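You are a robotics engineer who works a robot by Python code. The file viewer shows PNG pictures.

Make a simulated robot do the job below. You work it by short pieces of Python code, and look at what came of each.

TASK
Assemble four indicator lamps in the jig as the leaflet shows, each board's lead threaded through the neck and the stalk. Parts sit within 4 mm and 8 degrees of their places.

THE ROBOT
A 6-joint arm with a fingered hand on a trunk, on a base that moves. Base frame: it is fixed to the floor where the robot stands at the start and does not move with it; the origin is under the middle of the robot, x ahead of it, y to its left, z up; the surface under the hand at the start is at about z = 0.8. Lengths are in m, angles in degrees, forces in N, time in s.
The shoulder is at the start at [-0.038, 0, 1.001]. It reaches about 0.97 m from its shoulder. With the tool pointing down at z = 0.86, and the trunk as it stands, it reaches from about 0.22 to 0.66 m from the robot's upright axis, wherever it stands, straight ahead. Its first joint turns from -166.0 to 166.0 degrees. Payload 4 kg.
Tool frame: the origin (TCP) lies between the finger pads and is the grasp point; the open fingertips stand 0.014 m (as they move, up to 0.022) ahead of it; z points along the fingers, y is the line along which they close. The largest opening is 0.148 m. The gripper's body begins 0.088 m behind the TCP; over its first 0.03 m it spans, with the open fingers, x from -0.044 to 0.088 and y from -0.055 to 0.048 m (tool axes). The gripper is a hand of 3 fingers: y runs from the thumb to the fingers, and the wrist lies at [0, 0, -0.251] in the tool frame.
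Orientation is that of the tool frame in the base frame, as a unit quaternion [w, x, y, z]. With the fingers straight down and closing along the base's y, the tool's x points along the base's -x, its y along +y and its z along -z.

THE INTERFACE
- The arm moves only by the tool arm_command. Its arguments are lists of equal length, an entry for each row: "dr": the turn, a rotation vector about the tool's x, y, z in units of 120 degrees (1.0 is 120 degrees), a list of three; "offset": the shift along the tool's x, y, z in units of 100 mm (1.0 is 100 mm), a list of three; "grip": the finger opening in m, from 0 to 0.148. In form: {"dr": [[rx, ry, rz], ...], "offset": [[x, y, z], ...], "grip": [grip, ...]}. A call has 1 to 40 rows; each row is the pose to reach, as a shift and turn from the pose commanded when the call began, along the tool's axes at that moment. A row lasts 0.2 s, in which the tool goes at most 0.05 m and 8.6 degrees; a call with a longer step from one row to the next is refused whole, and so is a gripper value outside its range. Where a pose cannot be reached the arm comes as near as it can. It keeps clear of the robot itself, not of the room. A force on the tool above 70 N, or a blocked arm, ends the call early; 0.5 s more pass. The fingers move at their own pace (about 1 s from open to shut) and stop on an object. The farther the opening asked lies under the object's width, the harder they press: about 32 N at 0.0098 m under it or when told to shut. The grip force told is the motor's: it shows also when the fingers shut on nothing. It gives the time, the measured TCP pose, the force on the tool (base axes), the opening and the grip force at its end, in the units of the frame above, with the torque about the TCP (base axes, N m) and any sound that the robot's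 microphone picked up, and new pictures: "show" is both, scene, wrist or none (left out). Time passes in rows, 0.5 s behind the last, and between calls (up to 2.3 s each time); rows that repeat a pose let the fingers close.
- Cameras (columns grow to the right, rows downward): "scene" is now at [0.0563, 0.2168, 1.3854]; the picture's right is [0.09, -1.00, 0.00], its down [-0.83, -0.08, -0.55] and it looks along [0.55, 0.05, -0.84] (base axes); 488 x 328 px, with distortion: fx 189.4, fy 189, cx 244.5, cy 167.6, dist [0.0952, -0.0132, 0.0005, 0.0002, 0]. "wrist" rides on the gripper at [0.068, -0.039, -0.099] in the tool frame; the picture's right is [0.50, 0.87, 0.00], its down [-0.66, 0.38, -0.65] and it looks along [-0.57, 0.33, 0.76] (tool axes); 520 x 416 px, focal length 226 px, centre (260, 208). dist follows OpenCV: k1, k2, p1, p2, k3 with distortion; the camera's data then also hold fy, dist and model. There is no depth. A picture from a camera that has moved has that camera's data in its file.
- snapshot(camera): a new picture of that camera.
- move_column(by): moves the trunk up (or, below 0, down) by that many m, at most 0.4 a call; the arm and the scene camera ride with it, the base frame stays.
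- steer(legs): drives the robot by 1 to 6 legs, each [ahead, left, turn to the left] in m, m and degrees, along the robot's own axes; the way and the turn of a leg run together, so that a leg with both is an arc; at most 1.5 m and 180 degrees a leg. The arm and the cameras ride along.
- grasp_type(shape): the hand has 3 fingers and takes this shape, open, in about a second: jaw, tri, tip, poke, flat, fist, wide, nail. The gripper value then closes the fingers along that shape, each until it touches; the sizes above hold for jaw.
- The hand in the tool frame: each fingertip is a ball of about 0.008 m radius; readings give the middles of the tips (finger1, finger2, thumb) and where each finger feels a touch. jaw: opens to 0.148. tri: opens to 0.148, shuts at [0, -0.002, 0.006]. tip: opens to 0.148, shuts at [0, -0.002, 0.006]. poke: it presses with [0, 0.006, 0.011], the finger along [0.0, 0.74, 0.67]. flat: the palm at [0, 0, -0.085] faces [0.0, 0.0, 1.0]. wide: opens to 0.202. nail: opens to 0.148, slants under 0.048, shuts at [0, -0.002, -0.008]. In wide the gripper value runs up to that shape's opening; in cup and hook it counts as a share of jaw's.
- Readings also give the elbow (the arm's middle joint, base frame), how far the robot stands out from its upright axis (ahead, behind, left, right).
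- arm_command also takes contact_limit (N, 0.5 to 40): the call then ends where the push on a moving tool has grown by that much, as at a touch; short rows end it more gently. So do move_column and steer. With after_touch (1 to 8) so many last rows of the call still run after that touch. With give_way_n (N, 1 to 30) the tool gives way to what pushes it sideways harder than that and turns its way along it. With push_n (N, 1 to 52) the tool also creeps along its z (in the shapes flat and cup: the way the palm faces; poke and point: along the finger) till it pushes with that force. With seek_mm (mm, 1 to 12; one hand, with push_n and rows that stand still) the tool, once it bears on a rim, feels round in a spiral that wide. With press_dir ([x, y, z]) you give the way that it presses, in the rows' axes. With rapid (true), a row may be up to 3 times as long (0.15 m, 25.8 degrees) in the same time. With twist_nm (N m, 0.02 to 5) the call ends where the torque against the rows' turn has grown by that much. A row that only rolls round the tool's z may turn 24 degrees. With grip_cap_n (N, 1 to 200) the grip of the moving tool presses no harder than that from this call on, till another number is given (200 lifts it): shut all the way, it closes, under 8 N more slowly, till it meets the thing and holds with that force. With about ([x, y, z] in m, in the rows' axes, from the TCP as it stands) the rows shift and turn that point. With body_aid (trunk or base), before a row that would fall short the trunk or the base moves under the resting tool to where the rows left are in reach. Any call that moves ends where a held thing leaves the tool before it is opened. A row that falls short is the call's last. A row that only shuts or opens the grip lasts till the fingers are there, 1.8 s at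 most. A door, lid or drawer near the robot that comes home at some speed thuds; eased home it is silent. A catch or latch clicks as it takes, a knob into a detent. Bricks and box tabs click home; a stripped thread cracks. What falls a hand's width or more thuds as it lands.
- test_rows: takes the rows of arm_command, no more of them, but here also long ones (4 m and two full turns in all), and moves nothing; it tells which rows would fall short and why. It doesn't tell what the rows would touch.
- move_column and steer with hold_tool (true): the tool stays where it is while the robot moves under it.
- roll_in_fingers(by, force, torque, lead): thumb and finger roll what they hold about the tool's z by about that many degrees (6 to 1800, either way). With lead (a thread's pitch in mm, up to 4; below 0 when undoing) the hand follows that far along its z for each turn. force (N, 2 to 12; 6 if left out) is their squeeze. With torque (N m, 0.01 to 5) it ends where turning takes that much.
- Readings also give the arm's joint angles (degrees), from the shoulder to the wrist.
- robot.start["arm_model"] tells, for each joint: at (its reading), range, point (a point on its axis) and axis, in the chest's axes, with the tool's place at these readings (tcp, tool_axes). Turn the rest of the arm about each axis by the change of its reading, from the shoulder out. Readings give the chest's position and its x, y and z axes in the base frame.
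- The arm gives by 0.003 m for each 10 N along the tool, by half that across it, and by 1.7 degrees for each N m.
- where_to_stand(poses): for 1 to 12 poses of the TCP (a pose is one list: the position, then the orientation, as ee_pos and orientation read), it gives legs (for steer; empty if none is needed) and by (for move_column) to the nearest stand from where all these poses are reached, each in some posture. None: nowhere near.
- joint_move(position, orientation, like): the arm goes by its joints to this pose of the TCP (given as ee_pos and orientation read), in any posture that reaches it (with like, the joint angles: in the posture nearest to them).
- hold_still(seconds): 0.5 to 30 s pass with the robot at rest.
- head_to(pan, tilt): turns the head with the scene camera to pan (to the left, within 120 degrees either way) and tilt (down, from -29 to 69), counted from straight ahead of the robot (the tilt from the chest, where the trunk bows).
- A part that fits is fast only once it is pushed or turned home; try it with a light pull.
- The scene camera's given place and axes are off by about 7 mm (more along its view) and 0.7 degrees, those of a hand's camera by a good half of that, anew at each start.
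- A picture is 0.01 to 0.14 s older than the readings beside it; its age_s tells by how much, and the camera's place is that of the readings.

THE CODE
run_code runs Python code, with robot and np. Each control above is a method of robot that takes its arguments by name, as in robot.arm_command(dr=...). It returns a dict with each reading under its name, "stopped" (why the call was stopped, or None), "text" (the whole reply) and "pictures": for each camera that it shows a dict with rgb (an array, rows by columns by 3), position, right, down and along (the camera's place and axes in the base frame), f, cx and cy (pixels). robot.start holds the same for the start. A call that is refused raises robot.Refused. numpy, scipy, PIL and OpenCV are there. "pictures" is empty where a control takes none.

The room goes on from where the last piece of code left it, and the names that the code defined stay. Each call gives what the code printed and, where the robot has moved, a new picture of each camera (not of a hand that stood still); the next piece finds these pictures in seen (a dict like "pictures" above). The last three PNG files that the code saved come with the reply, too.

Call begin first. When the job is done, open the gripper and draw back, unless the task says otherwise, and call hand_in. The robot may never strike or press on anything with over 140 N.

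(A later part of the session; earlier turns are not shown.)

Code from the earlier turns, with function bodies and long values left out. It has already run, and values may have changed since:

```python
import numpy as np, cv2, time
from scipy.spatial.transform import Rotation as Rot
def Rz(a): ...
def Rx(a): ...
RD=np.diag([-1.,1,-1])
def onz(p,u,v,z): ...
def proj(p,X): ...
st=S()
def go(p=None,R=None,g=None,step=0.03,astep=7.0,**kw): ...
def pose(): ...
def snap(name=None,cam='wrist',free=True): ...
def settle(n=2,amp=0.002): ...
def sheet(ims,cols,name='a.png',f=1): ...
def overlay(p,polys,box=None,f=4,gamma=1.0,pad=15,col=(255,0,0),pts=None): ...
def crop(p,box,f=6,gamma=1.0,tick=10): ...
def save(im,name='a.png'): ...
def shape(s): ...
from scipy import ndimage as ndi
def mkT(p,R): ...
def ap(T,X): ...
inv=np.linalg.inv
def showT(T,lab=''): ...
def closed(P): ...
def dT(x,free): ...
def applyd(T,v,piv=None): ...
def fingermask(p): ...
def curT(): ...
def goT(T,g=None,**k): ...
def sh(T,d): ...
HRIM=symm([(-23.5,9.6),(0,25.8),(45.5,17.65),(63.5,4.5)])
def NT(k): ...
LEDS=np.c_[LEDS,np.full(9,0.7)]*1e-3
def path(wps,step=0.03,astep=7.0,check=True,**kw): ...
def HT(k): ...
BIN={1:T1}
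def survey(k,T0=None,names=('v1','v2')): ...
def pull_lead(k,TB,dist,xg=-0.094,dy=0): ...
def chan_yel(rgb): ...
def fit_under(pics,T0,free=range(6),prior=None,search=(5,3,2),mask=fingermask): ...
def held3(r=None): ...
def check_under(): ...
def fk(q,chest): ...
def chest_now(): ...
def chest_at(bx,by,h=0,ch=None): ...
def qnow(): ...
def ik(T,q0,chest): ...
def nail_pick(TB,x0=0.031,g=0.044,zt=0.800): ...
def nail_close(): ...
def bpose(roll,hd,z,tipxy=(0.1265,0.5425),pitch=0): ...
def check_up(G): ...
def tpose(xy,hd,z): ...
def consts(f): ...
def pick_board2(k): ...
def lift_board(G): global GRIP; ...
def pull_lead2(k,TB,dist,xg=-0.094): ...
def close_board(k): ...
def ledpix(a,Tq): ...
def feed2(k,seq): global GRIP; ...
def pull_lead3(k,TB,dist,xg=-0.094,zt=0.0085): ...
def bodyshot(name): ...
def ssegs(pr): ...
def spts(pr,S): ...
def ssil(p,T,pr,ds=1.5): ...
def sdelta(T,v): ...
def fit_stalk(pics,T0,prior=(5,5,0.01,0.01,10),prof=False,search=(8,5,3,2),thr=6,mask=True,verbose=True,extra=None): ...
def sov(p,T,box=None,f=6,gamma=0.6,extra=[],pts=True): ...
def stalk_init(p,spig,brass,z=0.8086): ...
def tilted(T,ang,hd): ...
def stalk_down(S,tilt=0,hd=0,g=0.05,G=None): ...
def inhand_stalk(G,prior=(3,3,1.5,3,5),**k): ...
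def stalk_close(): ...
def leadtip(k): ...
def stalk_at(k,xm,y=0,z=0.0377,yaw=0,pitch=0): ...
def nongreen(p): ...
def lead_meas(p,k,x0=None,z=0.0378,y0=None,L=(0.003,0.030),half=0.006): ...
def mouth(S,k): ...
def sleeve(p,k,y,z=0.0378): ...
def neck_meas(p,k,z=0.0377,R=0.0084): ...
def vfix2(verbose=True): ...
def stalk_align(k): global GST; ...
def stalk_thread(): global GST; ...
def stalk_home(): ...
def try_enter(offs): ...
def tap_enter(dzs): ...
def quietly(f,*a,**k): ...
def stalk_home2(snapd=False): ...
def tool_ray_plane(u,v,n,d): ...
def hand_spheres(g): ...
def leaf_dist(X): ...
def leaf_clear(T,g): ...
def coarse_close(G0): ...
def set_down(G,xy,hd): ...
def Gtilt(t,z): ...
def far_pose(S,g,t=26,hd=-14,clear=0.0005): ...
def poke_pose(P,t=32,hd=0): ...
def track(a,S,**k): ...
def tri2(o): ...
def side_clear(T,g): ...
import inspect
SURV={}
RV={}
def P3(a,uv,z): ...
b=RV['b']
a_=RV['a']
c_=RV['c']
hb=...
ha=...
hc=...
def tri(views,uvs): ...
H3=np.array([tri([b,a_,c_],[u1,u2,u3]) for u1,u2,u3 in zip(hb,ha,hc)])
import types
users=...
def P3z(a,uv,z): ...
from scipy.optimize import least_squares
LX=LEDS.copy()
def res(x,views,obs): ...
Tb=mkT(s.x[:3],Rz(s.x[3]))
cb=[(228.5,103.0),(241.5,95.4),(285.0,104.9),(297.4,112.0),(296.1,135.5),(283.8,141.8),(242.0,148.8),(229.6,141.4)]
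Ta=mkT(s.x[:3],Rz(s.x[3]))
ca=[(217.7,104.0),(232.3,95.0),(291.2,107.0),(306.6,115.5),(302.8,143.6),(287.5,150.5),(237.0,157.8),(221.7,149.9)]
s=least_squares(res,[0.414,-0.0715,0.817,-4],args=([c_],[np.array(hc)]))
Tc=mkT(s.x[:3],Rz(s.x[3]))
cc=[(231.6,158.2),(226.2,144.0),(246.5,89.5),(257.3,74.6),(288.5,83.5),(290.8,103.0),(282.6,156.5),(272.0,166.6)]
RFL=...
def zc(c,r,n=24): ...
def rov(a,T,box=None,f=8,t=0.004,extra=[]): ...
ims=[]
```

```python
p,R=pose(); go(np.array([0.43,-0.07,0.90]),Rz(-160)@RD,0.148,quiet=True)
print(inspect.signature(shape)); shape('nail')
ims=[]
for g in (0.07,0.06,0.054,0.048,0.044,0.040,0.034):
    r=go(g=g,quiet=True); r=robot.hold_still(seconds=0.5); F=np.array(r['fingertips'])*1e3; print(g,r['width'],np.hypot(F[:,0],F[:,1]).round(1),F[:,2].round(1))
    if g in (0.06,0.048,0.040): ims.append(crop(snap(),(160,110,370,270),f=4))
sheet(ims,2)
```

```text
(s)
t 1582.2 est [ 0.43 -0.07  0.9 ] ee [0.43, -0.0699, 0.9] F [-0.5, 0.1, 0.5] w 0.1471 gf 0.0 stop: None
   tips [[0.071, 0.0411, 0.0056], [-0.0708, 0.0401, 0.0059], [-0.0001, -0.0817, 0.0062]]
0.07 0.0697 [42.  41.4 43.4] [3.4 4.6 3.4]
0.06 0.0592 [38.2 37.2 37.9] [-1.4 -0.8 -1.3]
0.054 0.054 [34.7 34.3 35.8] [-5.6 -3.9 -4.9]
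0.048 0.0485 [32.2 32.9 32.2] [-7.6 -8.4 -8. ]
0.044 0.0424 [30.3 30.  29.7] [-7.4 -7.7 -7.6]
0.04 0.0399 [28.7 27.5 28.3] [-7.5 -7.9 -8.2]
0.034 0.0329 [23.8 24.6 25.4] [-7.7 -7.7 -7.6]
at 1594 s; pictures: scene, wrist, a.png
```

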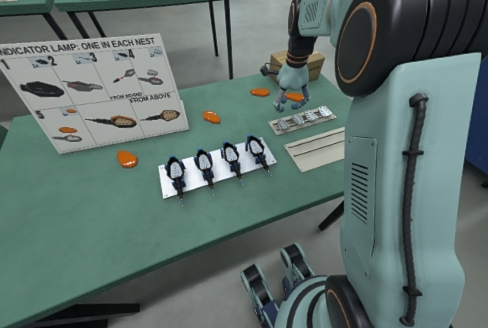

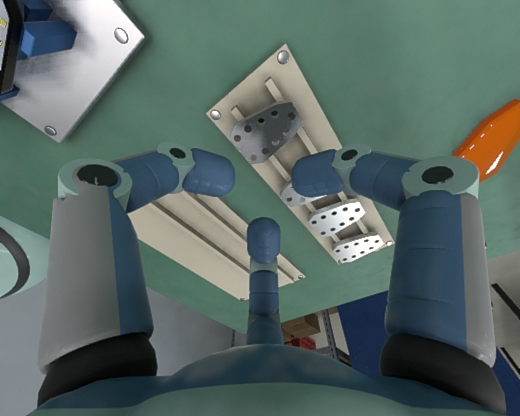

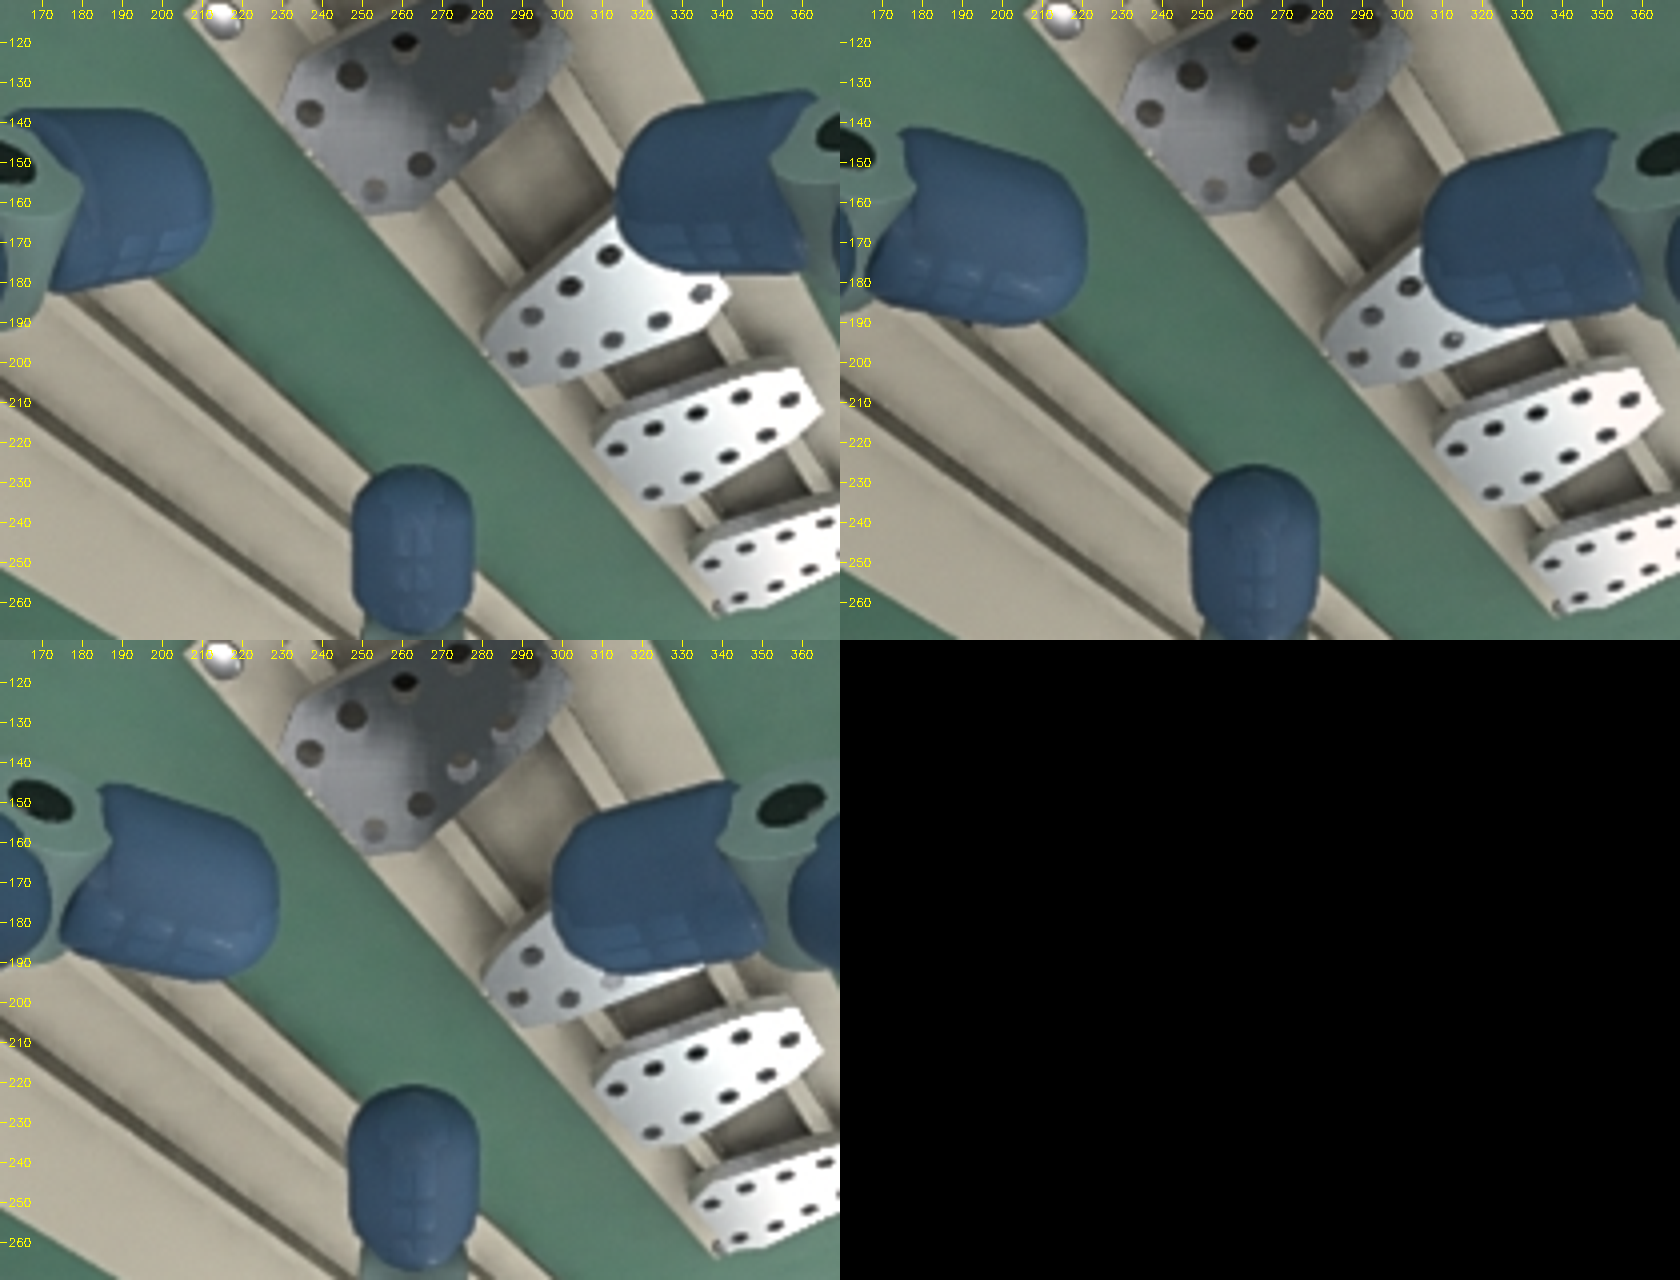

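```python
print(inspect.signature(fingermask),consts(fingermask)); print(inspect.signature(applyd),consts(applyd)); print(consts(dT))
def outline_pts(P,ds=0.0012,trim=0.001):
    pts=[];nr=[]
    for i in range(len(P)):
        A,B=P[i],P[(i+1)%len(P)]; L=np.linalg.norm(B-A); t=(B-A)/L
        for s in np.arange(trim,L-trim+1e-9,ds): pts.append(A+t*s); nr.append([t[1],-t[0],0])
    return np.array(pts),np.array(nr)
op,on=outline_pts(RFL)
th=np.linspace(0,2*np.pi,14,endpoint=False); cn=np.c_[np.cos(th),np.sin(th),0*th]
hp=np.vstack([h+0.003*cn for h in LX]); hn=np.vstack([cn]*9)
RPT=np.vstack([op,hp]); RNR=np.vstack([on,hn]); RPOL=np.r_[np.zeros(len(op)),np.ones(len(hp))]
def delta(T,d):
    return T@mkT(np.array(d[:3])*1e-3,Rot.from_euler('xyz',d[3:6],degrees=True).as_matrix())
def gimg(a):
    if 'gl' not in a: a['gl']=cv2.GaussianBlur(np.log(a['rgb'].astype(np.float32)+25),(0,0),0.6)
    return a['gl']
def samp(im,uv):
    return np.stack([ndi.map_coordinates(im[...,c],[uv[...,1],uv[...,0]],order=1,mode='nearest') for c in range(3)],-1)
def okmask(a,uv,mask):
    ok=(uv[:,0]>4)&(uv[:,0]<515)&(uv[:,1]>4)&(uv[:,1]<411)
    if mask is not None:
        ok&=~mask[np.clip(uv[:,1].round().astype(int),0,415),np.clip(uv[:,0].round().astype(int),0,519)]
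    return ok
def score_planar(pics,PT,NR,T,masks):
    s=0
    for a,m in zip(pics,masks):
        uv=proj(a,ap(T,PT)); n=proj(a,ap(T,PT+NR*1e-4))-uv; n/=np.linalg.norm(n,axis=1)[:,None]
        g=np.linalg.norm(samp(gimg(a),uv+n)-samp(gimg(a),uv-n),axis=-1); s+=np.sum(np.minimum(g,0.5)*okmask(a,uv,m))
    return s
def fit_planar(pics,PT,NR,T0,prior=(5,5,0.01,0.01,0.01,5),search=(3,2,1.5),masks=None,coarse=None,thr=0.06,verbose=True,name='fit'):
    masks=masks or [None]*len(pics); d=np.zeros(6); prior=np.array(prior,float)
    if coarse:
        best=(-1,None)
        for x in np.arange(-coarse[0],coarse[0]+.1,1.0):
            for y in np.arange(-coarse[1],coarse[1]+.1,1.0):
                for w in np.arange(-coarse[2],coarse[2]+.1,2.0):
                    dd=np.array([x,y,0,0,0,w]); s=score_planar(pics,PT,NR,delta(T0,dd),masks)
                    if s>best[0]: best=(s,dd)
        d=best[1].astype(float)
    for sr in search:
        T=delta(T0,d); obs=[]
        for a,m in zip(pics,masks):
            uv=proj(a,ap(T,PT)); tg=proj(a,ap(T,PT+np.cross([0,0,1.],NR)*1e-4))-uv; tg/=np.linalg.norm(tg,axis=1)[:,None]+1e-12; n=np.c_[tg[:,1],-tg[:,0]]
            ss=np.arange(-sr,sr+.01,0.125); q=uv[:,None]+n[:,None]*ss[None,:,None]
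            g=np.linalg.norm(samp(gimg(a),q+n[:,None]*0.6)-samp(gimg(a),q-n[:,None]*0.6),axis=-1)
            j=g.argmax(1); ok=okmask(a,uv,m)&(g.max(1)>thr)&(j>0)&(j<len(ss)-1)
            obs.append((a,PT[ok],q[np.arange(len(j)),j][ok],n[ok]))
        def f(x):
            T=delta(T0,x); return np.concatenate([((proj(a,ap(T,P))-q)*n).sum(1) for a,P,q,n in obs]+[x/prior*0.4])
        s=least_squares(f,d,loss='cauchy',f_scale=0.35,x_scale=np.minimum(prior,1)); d=s.x
    if verbose:
        J=s.jac; sd=np.sqrt(np.diag(np.linalg.inv(J.T@J)))*0.35
        print(name,d.round(2),'n',[len(o[1]) for o in obs],'med',np.median(np.abs(s.fun[:-6])).round(2),'sd',sd.round(2))
    return delta(T0,d)
def fit_refl(pics,T0,**k): 
    k.setdefault('masks',[fingermask(a) for a in pics]); return fit_planar(pics,RPT,RNR,T0,name='refl',**k)
m=fingermask(a_); print(m.dtype,m.shape,m.mean())
T0=mkT(np.array([0.414,-0.072,0.8165]),Rz(-3.8))
for v in (a_,b,c_):
    T1=fit_refl([v],T0,prior=(5,5,3,3,3,5),coarse=(2,2,2)); showT(T1)
save(np.hstack([(m*255).astype(np.uint8)[...,None].repeat(3,2),a_['rgb']]))
```

```text
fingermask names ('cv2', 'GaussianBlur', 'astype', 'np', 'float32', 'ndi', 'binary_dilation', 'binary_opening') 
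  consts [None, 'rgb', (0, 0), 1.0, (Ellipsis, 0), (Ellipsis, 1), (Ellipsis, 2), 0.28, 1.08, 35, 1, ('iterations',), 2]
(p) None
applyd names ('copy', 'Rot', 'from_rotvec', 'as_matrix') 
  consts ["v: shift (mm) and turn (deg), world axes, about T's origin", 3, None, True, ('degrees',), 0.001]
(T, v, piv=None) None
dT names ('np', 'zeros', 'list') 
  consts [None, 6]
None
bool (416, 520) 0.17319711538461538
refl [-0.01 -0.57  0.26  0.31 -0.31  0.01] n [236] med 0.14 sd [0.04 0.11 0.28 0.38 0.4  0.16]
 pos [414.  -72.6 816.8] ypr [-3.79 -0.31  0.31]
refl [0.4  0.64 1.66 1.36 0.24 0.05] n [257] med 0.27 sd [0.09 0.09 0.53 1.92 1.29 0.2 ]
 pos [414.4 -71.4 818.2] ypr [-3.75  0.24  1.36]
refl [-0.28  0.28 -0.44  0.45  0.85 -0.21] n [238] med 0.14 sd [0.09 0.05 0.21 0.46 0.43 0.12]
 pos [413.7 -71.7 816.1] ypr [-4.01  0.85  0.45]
at 1594 s; pictures: a.png
```

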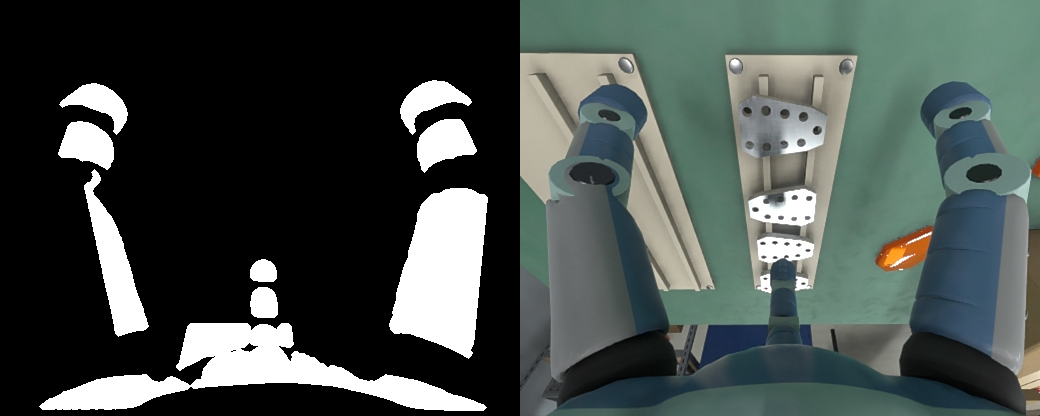

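```python
GR=mkT(np.array([0.0099,0,-0.003]),Rz(-30)@Rx(180))
ZR=0.8165
def flat(T,z=None):
    p=T[:3,3].copy()
    if z is not None: p[2]=z
    return mkT(p,Rz(np.degrees(np.arctan2(T[1,0],T[0,0]))))
def refl_down(T,g=0.048,G=None):
    G=GR if G is None else G
    goT(sh(T@G,(0,0,0.05)),g,quiet=True); goT(sh(T@G,(0,0,0.02)),g,step=0.012,quiet=True); snap(); settle(1); a=snap()
    T1=fit_refl([a],T,prior=(5,5,1,0.01,0.01,5),coarse=(4,4,4)); showT(T1,'refl')
    if np.linalg.norm(T1[:3,3]-T[:3,3])>0.007: save(rov(a,T1,t=0)); raise RuntimeError('moved')
    goT(sh(T1@G,(0,0,0.006)),g,step=0.005,contact_limit=2,quiet=True); a=snap()
    T1=fit_refl([a],T1,prior=(3,3,1,0.01,0.01,3)); showT(inv(T1)@curT(),'tool in refl')
    r=goT(T1@G,g,step=0.0015,contact_limit=1.5,quiet=True); a=snap()
    T2=fit_refl([a],T1,prior=(3,3,1,1,1,3)); showT(inv(T2)@curT(),'tool in refl'); print(r['stopped'],r.get('touch'))
    return a,T2
RT={1:mkT(np.array([0.414,-0.072,ZR]),Rz(-3.8))}
a,T2=refl_down(RT[1]); save(rov(a,T2,box=(160,80,370,280),f=5,t=0))
```

```text
refl [ 0.17  0.25 -0.14  0.    0.   -0.06] n [239] med 0.26 sd [0.07 0.05 0.15 0.01 0.01 0.12]
refl pos [414.2 -71.8 816.4] ypr [-3.86  0.    0.  ]
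refl [-0.52 -0.09 -0.31  0.    0.   -0.23] n [236] med 0.25 sd [0.06 0.05 0.1  0.01 0.01 0.1 ]
tool in refl pos [10.5  0.2  3.3] ypr [-29.56  -0.16 179.95]
refl [ 0.26  0.33 -0.37  0.14  0.9   0.05] n [242] med 0.23 sd [0.1  0.05 0.12 0.24 0.19 0.11]
tool in refl pos [ 9.6 -0.5 -2.5] ypr [ -29.97   -1.01 -179.66]
None None
at 1600 s; pictures: scene, wrist, a.png
```

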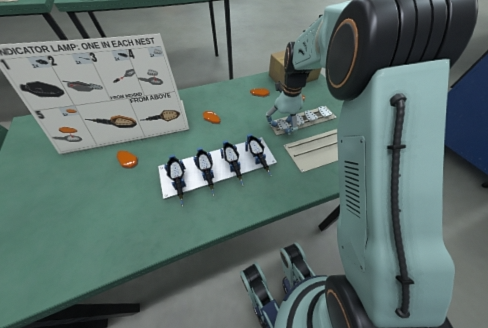

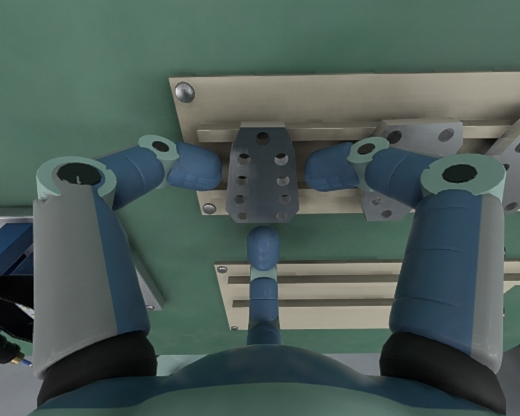

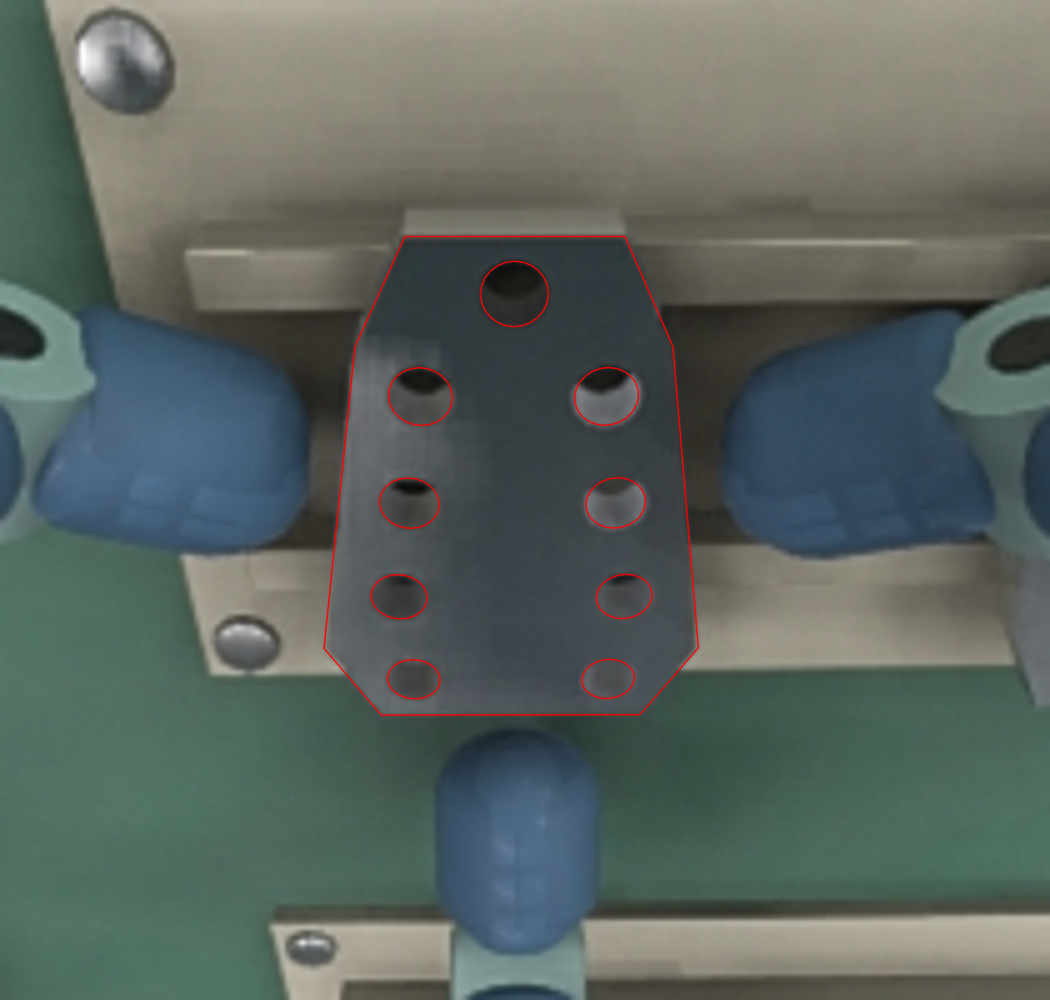

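```python
def inhand_refl(G,prior=(3,3,3,4,4,4),**k):
    a=snap(); T=fit_refl([a],curT()@inv(G),prior=prior,**k); G=inv(T)@curT(); showT(G,'   tool in refl'); return a,T,G
G=inv(T2)@curT()
p,R=pose(); go(p-[0,0,0.0005],R,0.048,quiet=True)
r=go(g=0,grip_cap_n=5); print(r['fingertips'])
if not held3(): r=go(g=0,grip_cap_n=5); print(r['fingertips'])
a,T3,G=inhand_refl(G); save(rov(a,T3,box=(160,80,370,280),f=5,t=0))
```

```text
t 1601.3 est [ 0.4234 -0.0727  0.8125] ee [0.4225, -0.0733, 0.8135] F [0.2, -1.2, 1.3] w 0.0358 gf 3.5 stop: None
   > mean force: [0.1, 0.15, 0.83]
   > touch: [[0.0203, 0.0074, -0.0023], [-0.0173, 0.0093, -0.0049], [0.004, -0.0212, -0.0026]]
[[0.0232, 0.0144, -0.0079], [-0.0211, 0.0128, -0.0083], [-0.0004, -0.0273, -0.0081]]
refl [-0.01 -0.46  0.05  0.54 -0.12 -0.73] n [192] med 0.26 sd [0.13 0.06 0.16 0.26 0.26 0.11]
   tool in refl pos [ 9.6  0.1 -2.6] ypr [-29.23  -1.17 179.81]
at 1601 s; pictures: scene, wrist, a.png
```

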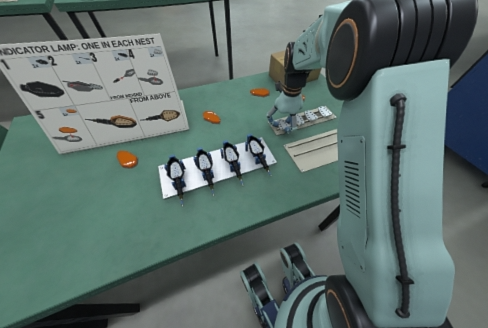

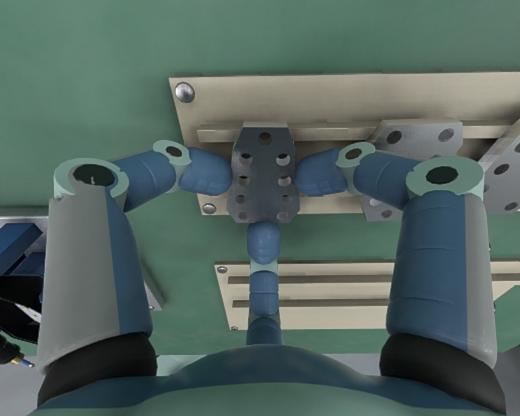

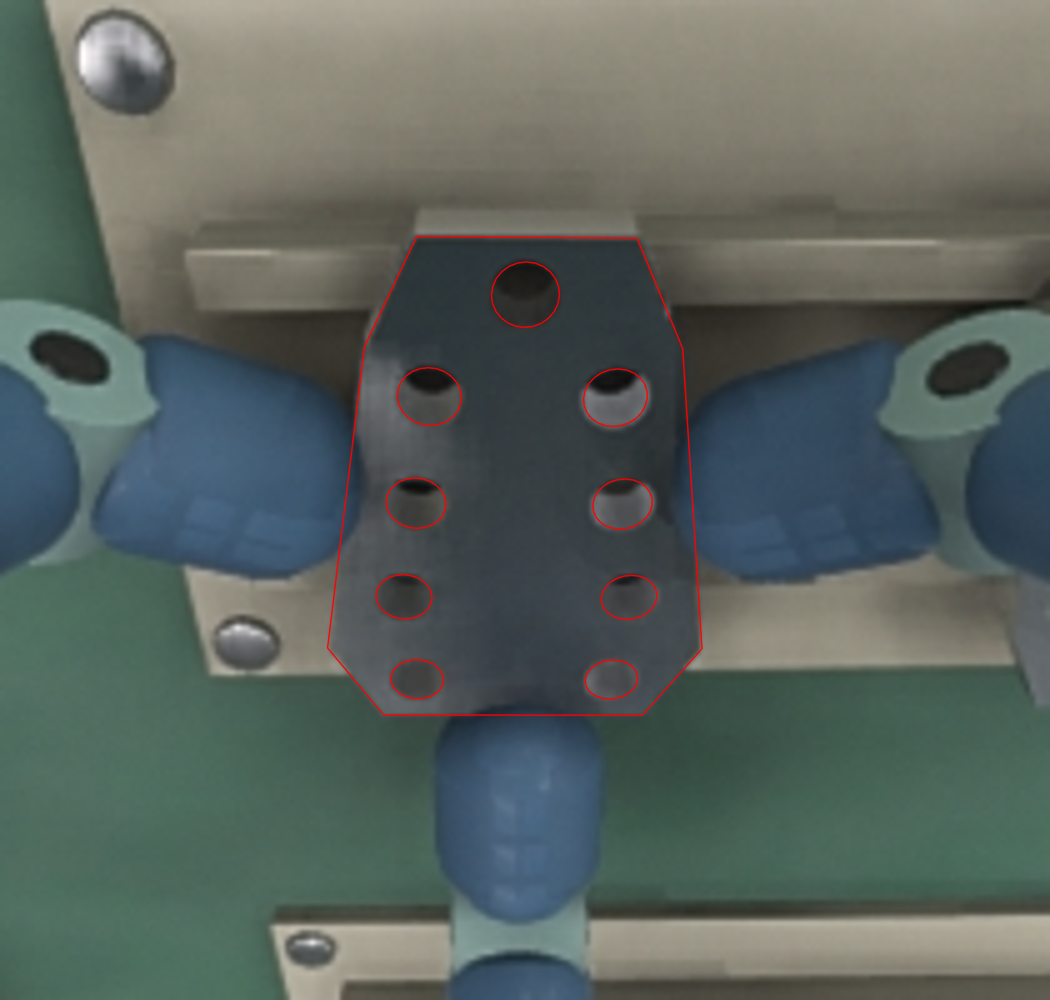

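```python
p,R=pose(); r=go(p+[0,0,0.004],R,0,step=0.002); a,T3,G=inhand_refl(G); showT(T3)
st.r=robot.hold_still(seconds=1.5); print(st.r.get('touch'),st.r['width']); a,T3,G=inhand_refl(G); showT(T3)
save(rov(a,T3,box=(160,80,370,280),f=5,t=0))
```

```text
t 1602.2 est [ 0.4237 -0.0727  0.8166] ee [0.4245, -0.0727, 0.8166] F [0.6, -0.5, -0.3] w 0.0356 gf 4.8 stop: None
   > touch: [[0.0194, 0.0084, -0.003], [-0.0173, 0.0106, -0.0044], [0.0038, -0.022, -0.0017]]
refl [ 0.04  0.09 -0.11 -0.89 -1.24 -0.04] n [193] med 0.26 sd [0.14 0.05 0.17 0.26 0.28 0.11]
   tool in refl pos [ 9.5  0.  -2.7] ypr [-29.18   0.35 179.98]
 pos [414.2 -71.8 819.3] ypr [-4.78 -0.53 -0.28]
[[0.0199, 0.0075, -0.0033], [-0.0173, 0.0097, -0.0051], [0.0041, -0.0226, -0.0022]] 0.0358
refl [ 0.03  0.05  0.16 -0.64  0.63  0.37] n [192] med 0.31 sd [0.16 0.05 0.18 0.28 0.32 0.11]
   tool in refl pos [ 9.5 -0.1 -2.7] ypr [ -29.55    0.11 -179.15]
 pos [414.2 -71.7 819.4] ypr [-4.41  0.1  -0.92]
at 1604 s; pictures: scene, wrist, a.png
```

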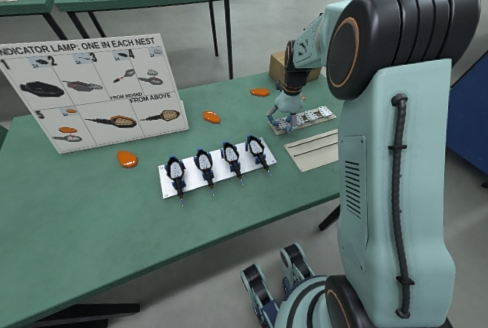

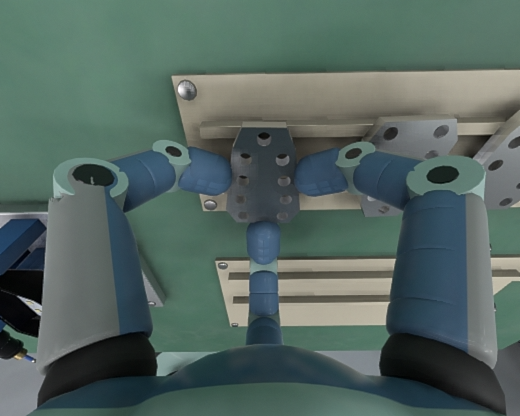

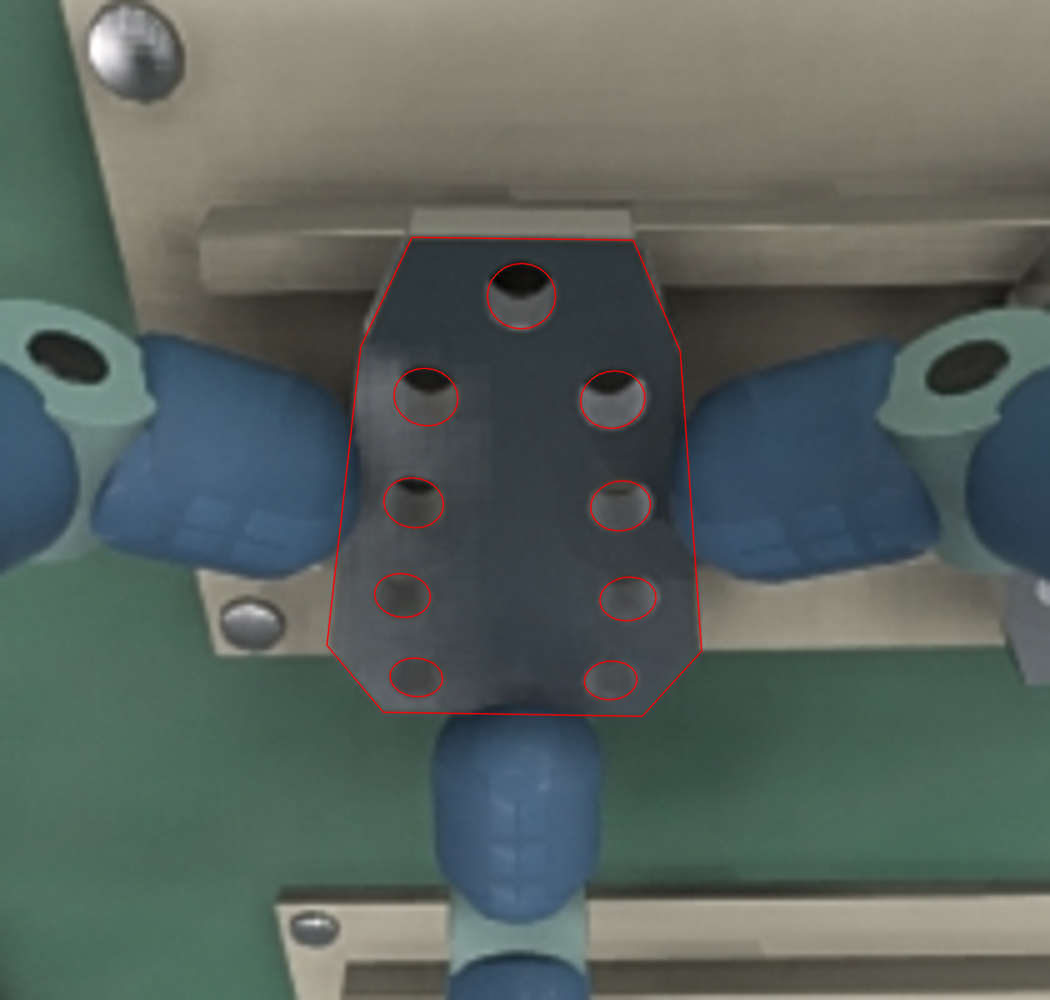

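```python
p,R=pose()
for i in range(2):
    path([(p+[0.008,0.004,0.002],R,0),(p+[-0.008,0.004,0.0],R,0),(p+[0.008,0.004,0.002],R,0),(p+[-0.008,0.004,0.0],R,0),(p,R,0)],step=0.008,quiet=True)
    st.r=robot.hold_still(seconds=3); print(st.r.get('touch'),st.r['width']); a,T3,G=inhand_refl(G)
save(rov(a,T3,box=(160,80,370,280),f=4,t=0))
```

```text
[[0.0198, 0.0076, -0.0041], [-0.017, 0.01, -0.0017], [0.0042, -0.0229, -0.0021]] 0.0358
refl [-0.4  -0.18 -1.75 -0.71 -3.92  0.48] n [187] med 0.27 sd [0.17 0.05 0.2  0.26 0.26 0.13]
   tool in refl pos [ 9.8  0.  -1.6] ypr [-30.05   3.86 179.5 ]
[[0.0206, 0.0077, -0.004], [-0.0162, 0.0107, -0.0022], [0.0043, -0.0216, -0.0018]] 0.0361
refl [-0.17  0.15 -0.22  0.13 -0.06 -0.29] n [182] med 0.28 sd [0.17 0.05 0.17 0.27 0.25 0.12]
   tool in refl pos [ 9.9 -0.1 -1.4] ypr [-29.77   3.85 179.36]
at 1615 s; pictures: scene, wrist, a.png
```

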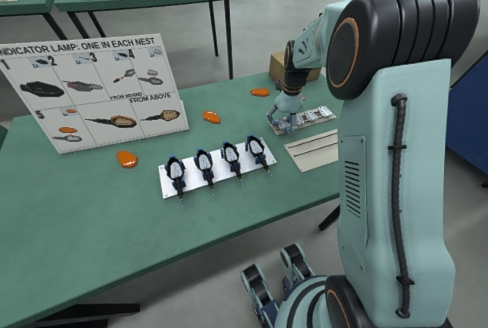

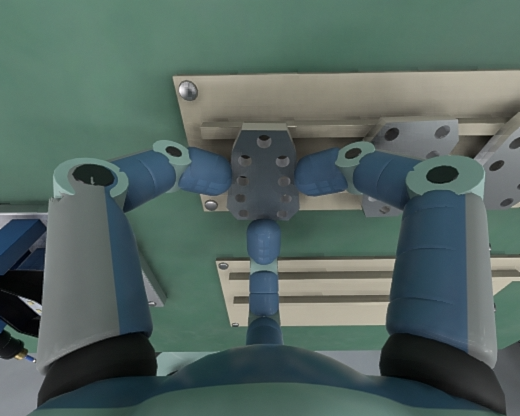

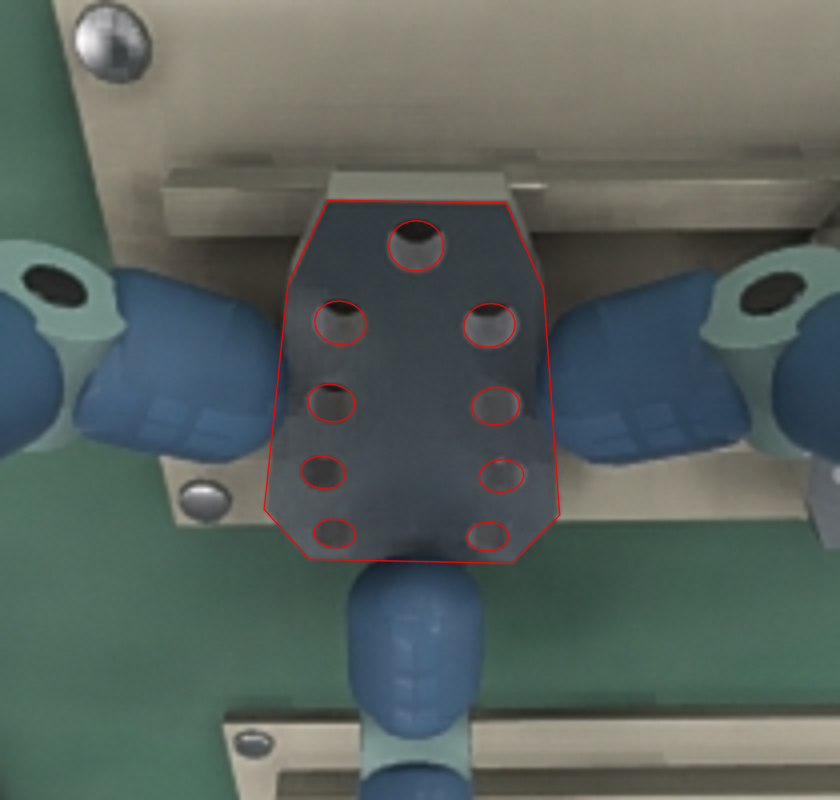

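```python
p,R=pose(); showT(T3)
r=go(p-[0,0,0.003],R,0,step=0.001,contact_limit=1.5); p,R=pose()
path([(p,R,g) for g in (0.04,0.044,0.048)],quiet=True)
a=snap(); T1=fit_refl([a],flat(T3,0.816),prior=(3,3,1,0.01,0.01,3),coarse=(2,2,2)); showT(T1); showT(inv(T1)@curT())
GR=mkT(np.array([0.0099,0,-0.0052]),Rz(-30)@Rx(180))
r=goT(T1@GR,0.048,step=0.0012,contact_limit=1.5); a=snap(); T2=fit_refl([a],T1,prior=(3,3,1,1,1,3)); G=inv(T2)@curT(); showT(G)
r=go(g=0,grip_cap_n=5); print(r['fingertips'])
a,T3,G=inhand_refl(G); save(rov(a,T3,box=(160,80,370,280),f=4,t=0))
```

```text
pos [413.7 -71.5 817.3] ypr [-4.12 -3.87 -1.56]
t 1616.2 est [ 0.4238 -0.0724  0.8139] ee [0.4242, -0.0729, 0.8154] F [-0.4, -0.2, 0.9] w 0.0361 gf 4.5 stop: None
   > touch: [[0.0198, 0.0084, -0.0041], [-0.0165, 0.0104, -0.0023], [0.0041, -0.0219, -0.0024]]
refl [ 0.91  0.33 -0.77  0.    0.   -0.46] n [237] med 0.25 sd [0.07 0.05 0.1  0.01 0.01 0.11]
 pos [414.6 -71.2 815.2] ypr [-4.58  0.    0.  ]
 pos [ 9.2 -0.4 -1.5] ypr [-29.35  -0.29 179.93]
t 1619.0 est [ 0.4243 -0.0723  0.8102] ee [0.4233, -0.0737, 0.811] F [-1.6, -0.6, 0.2] w 0.0484 gf 0.0 stop: None
refl [-0.12  0.34  0.56 -0.2   0.69 -0.09] n [234] med 0.25 sd [0.1  0.05 0.12 0.25 0.2  0.11]
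 pos [10.  -0.6 -5.5] ypr [ -29.82   -0.39 -179.55]
t 1620.1 est [ 0.4244 -0.0723  0.8102] ee [0.4232, -0.0737, 0.811] F [0.3, -0.3, -0.2] w 0.0371 gf 3.9 stop: None
   > mean force: [-0.11, -0.04, 0.31]
   > touch: [[0.0189, 0.0088, -0.0085], [-0.0184, 0.0099, -0.008], [0.0024, -0.0208, -0.008]]
[[0.0235, 0.0136, -0.0086], [-0.0231, 0.0135, -0.0085], [0.0, -0.0271, -0.008]]
refl [-0.48 -0.66  0.14 -0.59 -0.77 -0.44] n [187] med 0.24 sd [0.15 0.05 0.17 0.25 0.27 0.11]
   tool in refl pos [10.4  0.2 -5.8] ypr [ -29.37    0.57 -179.42]
at 1620 s; pictures: scene, wrist, a.png
```

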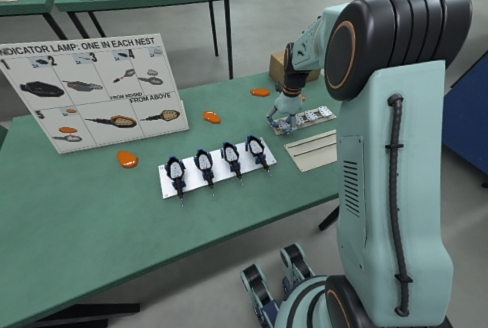

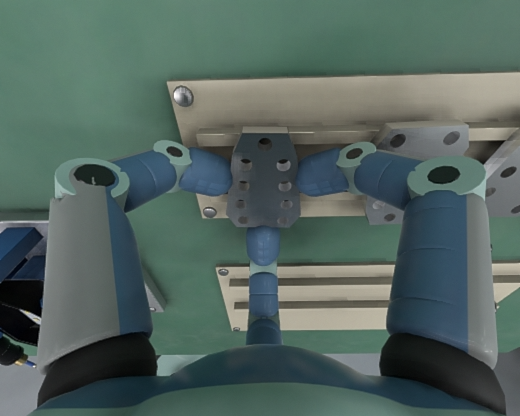

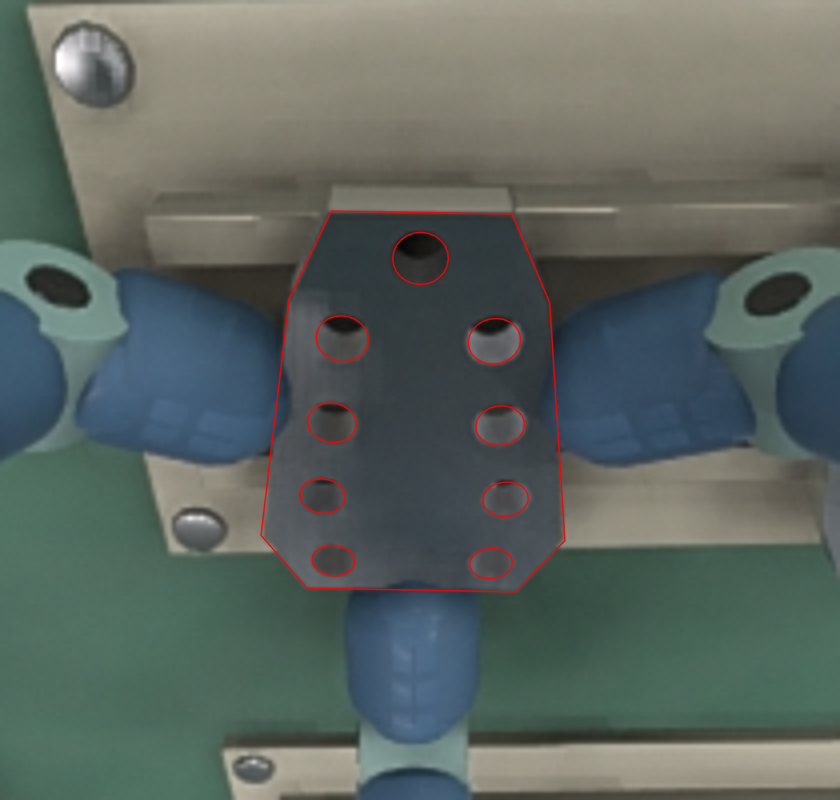

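```python
p,R=pose(); r=go(p+[0,0,0.007],R,0,step=0.002,quiet=True); a,T3,G=inhand_refl(G); p,R=pose()
for i in range(2):
    path([(p+[0.008,0.004,0.002],R,0),(p+[-0.008,0.004,0.0],R,0),(p+[0.008,0.004,0.002],R,0),(p+[-0.008,0.004,0.0],R,0),(p,R,0)],step=0.008,quiet=True)
    st.r=robot.hold_still(seconds=2); print(st.r.get('touch'),st.r['width']); a,T3,G=inhand_refl(G)
save(rov(a,T3,box=(160,80,370,280),f=4,t=0))
```

```text
refl [-0.12 -0.05 -0.14  0.39  0.2   0.28] n [186] med 0.29 sd [0.17 0.05 0.18 0.27 0.3  0.14]
   tool in refl pos [10.5  0.2 -5.6] ypr [ -29.65    0.21 -179.67]
[[0.019, 0.0074, -0.008], [-0.0168, 0.0097, -0.0091], [0.0022, -0.0209, -0.0077]] 0.037
refl [ 0.4  -0.07  0.16  0.79  0.26  0.3 ] n [190] med 0.28 sd [0.15 0.06 0.16 0.26 0.28 0.11]
   tool in refl pos [10.1  0.1 -5.7] ypr [-29.94  -0.41 179.78]
[[0.0186, 0.008, -0.0084], [-0.0175, 0.0104, -0.0075], [0.0021, -0.0207, -0.0077]] 0.037
refl [ 0.   -0.03 -0.   -0.07  0.06  0.11] n [191] med 0.3 sd [0.14 0.05 0.16 0.27 0.28 0.11]
   tool in refl pos [10.1  0.1 -5.7] ypr [-30.05  -0.43 179.87]
at 1631 s; pictures: scene, wrist, a.png
```

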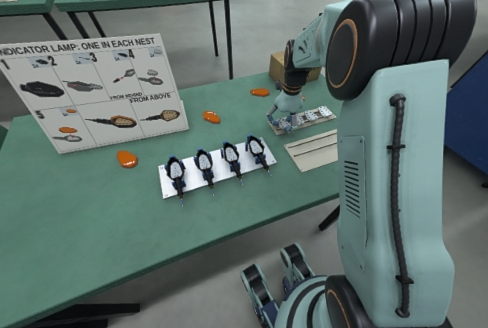

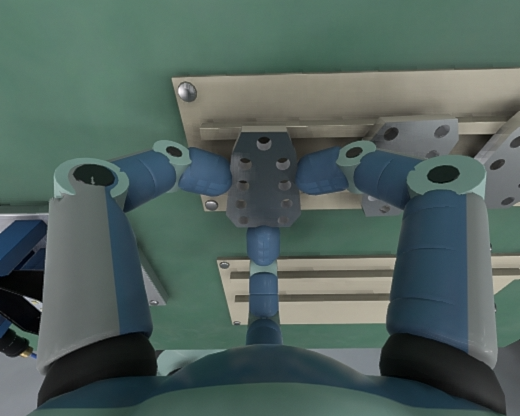

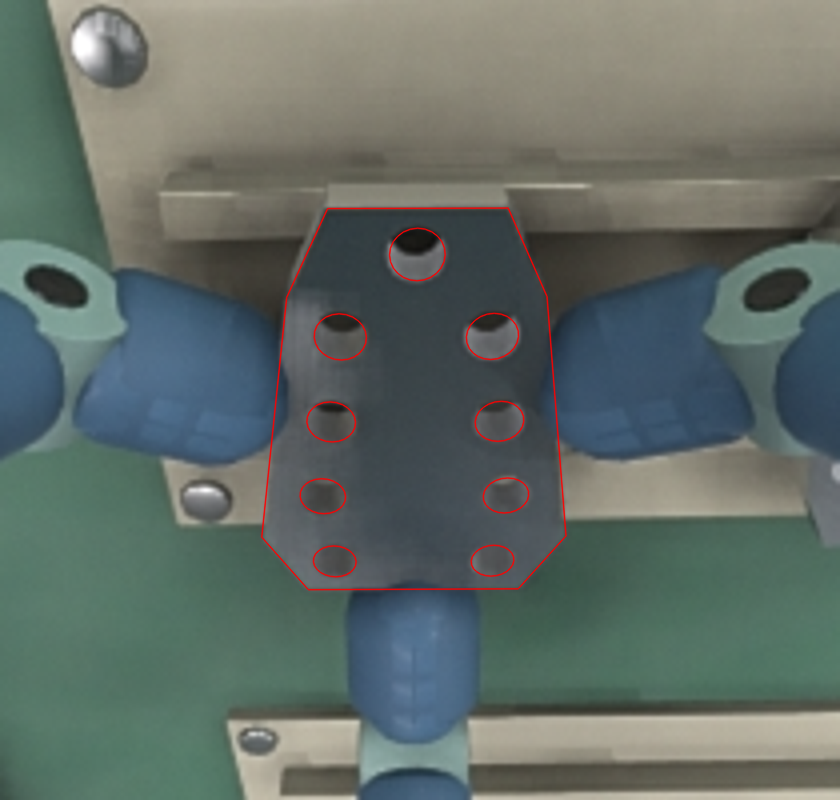

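```python
GRF=G
def fit_multi(items,T0,prior=(3,3,0.01,0.01,0.01,3),search=(3,2,1.5),thr=0.08,name='fit',verbose=True):
    """items: (pic,PT,TG,mask,pol) ; TG tangent (ccw) ; pol +1 = brighter outside"""
    d=np.zeros(6); prior=np.array(prior,float)
    for sr in search:
        T=delta(T0,d); obs=[]
        for a,PT,NR,m,pol in items:
            uv=proj(a,ap(T,PT)); tg=proj(a,ap(T,PT+np.cross([0,0,1.],NR)*1e-4))-uv; tg/=np.linalg.norm(tg,axis=1)[:,None]+1e-12; n=np.c_[tg[:,1],-tg[:,0]]
            n*=np.sign(((proj(a,ap(T,PT+NR*1e-4))-uv)*n).sum(1))[:,None]
            ss=np.arange(-sr,sr+.01,0.125); q=uv[:,None]+n[:,None]*ss[None,:,None]
            im=pol(a) if callable(pol) else None
            if im is not None:
                f1=lambda u: ndi.map_coordinates(im,[u[...,1],u[...,0]],order=1,mode='nearest')
                g=f1(q+n[:,None]*0.6)-f1(q-n[:,None]*0.6)
            else:
                g=np.linalg.norm(samp(gimg(a),q+n[:,None]*0.6)-samp(gimg(a),q-n[:,None]*0.6),axis=-1)
            j=g.argmax(1); ok=okmask(a,uv,m)&(g.max(1)>thr)&(j>0)&(j<len(ss)-1)
            obs.append((a,PT[ok],q[np.arange(len(j)),j][ok],n[ok]))
        def f(x):
            T=delta(T0,x); return np.concatenate([((proj(a,ap(T,P))-q)*n).sum(1) for a,P,q,n in obs if len(P)]+[x/prior*0.4])
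        s=least_squares(f,d,loss='cauchy',f_scale=0.35,x_scale=np.minimum(prior,1)); d=s.x
    if verbose:
        J=s.jac; sd=np.sqrt(np.diag(np.linalg.inv(J.T@J)))*0.35
        print(name,d.round(2),'n',[len(o[1]) for o in obs],'med',np.median(np.abs(s.fun[:-6])).round(2),'sd',sd.round(2))
    st.obs=obs
    return delta(T0,d)
def gray255(a):
    if 'g255' not in a: a['g255']=cv2.GaussianBlur(a['rgb'].astype(np.float32).mean(2),(0,0),0.6)/255
    return a['g255']
HP,HN=outline_pts(HRIM,ds=0.001,trim=0.0015)
keep=HP[:,0]>-0.023; HP,HN=HP[keep],HN[keep]
def house_item(a,T,mask=None,bottom=True):
    C=np.ravel(ap(inv(T),a['position'])); face=((C-HP)*HN).sum(1)
    P=HP.copy(); P[face>0,2]=-0.007
    k=np.ones(len(P),bool) if bottom else face<0
    return (a,P[k],HN[k],fingermask(a) if mask is None else mask,gray255)
HS={}
for k in (1,2,3,4):
    HS[k]=fit_multi([house_item(a,HT(k)) for a in SURV[k]],HT(k),prior=(3,3,1,1,1,3),name='house%d'%k)
    showT(inv(HS[k])@BIN[k],'  board in fitted housing')
ims=[]
for a in SURV[4]:
    it=house_item(a,HS[4]); ims.append(overlay(a,[ap(HS[4],closed(HRIM))],pts=ap(HS[4],it[1]),box=(230,60,430,200) if a is SURV[4][1] else (100,80,300,220),f=5))
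sheet(ims,2)
```

```text
house1 [-0.69 -1.07  0.3   2.51 -0.9  -0.23] n [119, 99] med 0.23 sd [0.08 0.05 0.1  0.31 0.19 0.13]
  board in fitted housing pos [  2.8  -0.3 -10. ] ypr [-0.58  1.02 -2.54]
house2 [-0.42 -0.81  0.35  2.87 -1.11 -0.85] n [130, 124] med 0.3 sd [0.08 0.05 0.1  0.32 0.2  0.13]
  board in fitted housing pos [  2.5  -0.2 -10.4] ypr [-0.68  0.72 -2.44]
house3 [-0.5  -0.64  0.45  2.34 -0.78 -0.81] n [121, 120] med 0.28 sd [0.09 0.05 0.1  0.32 0.2  0.12]
  board in fitted housing pos [  2.8  -0.1 -10.5] ypr [-0.78  0.35 -2.16]
house4 [ 0.35 -0.97  0.35  2.75 -1.72 -0.48] n [127, 127] med 0.29 sd [0.09 0.05 0.11 0.33 0.22 0.11]
  board in fitted housing pos [  1.8  -0.6 -10.4] ypr [-0.59  0.81 -2.69]
at 1631 s; pictures: a.png
```

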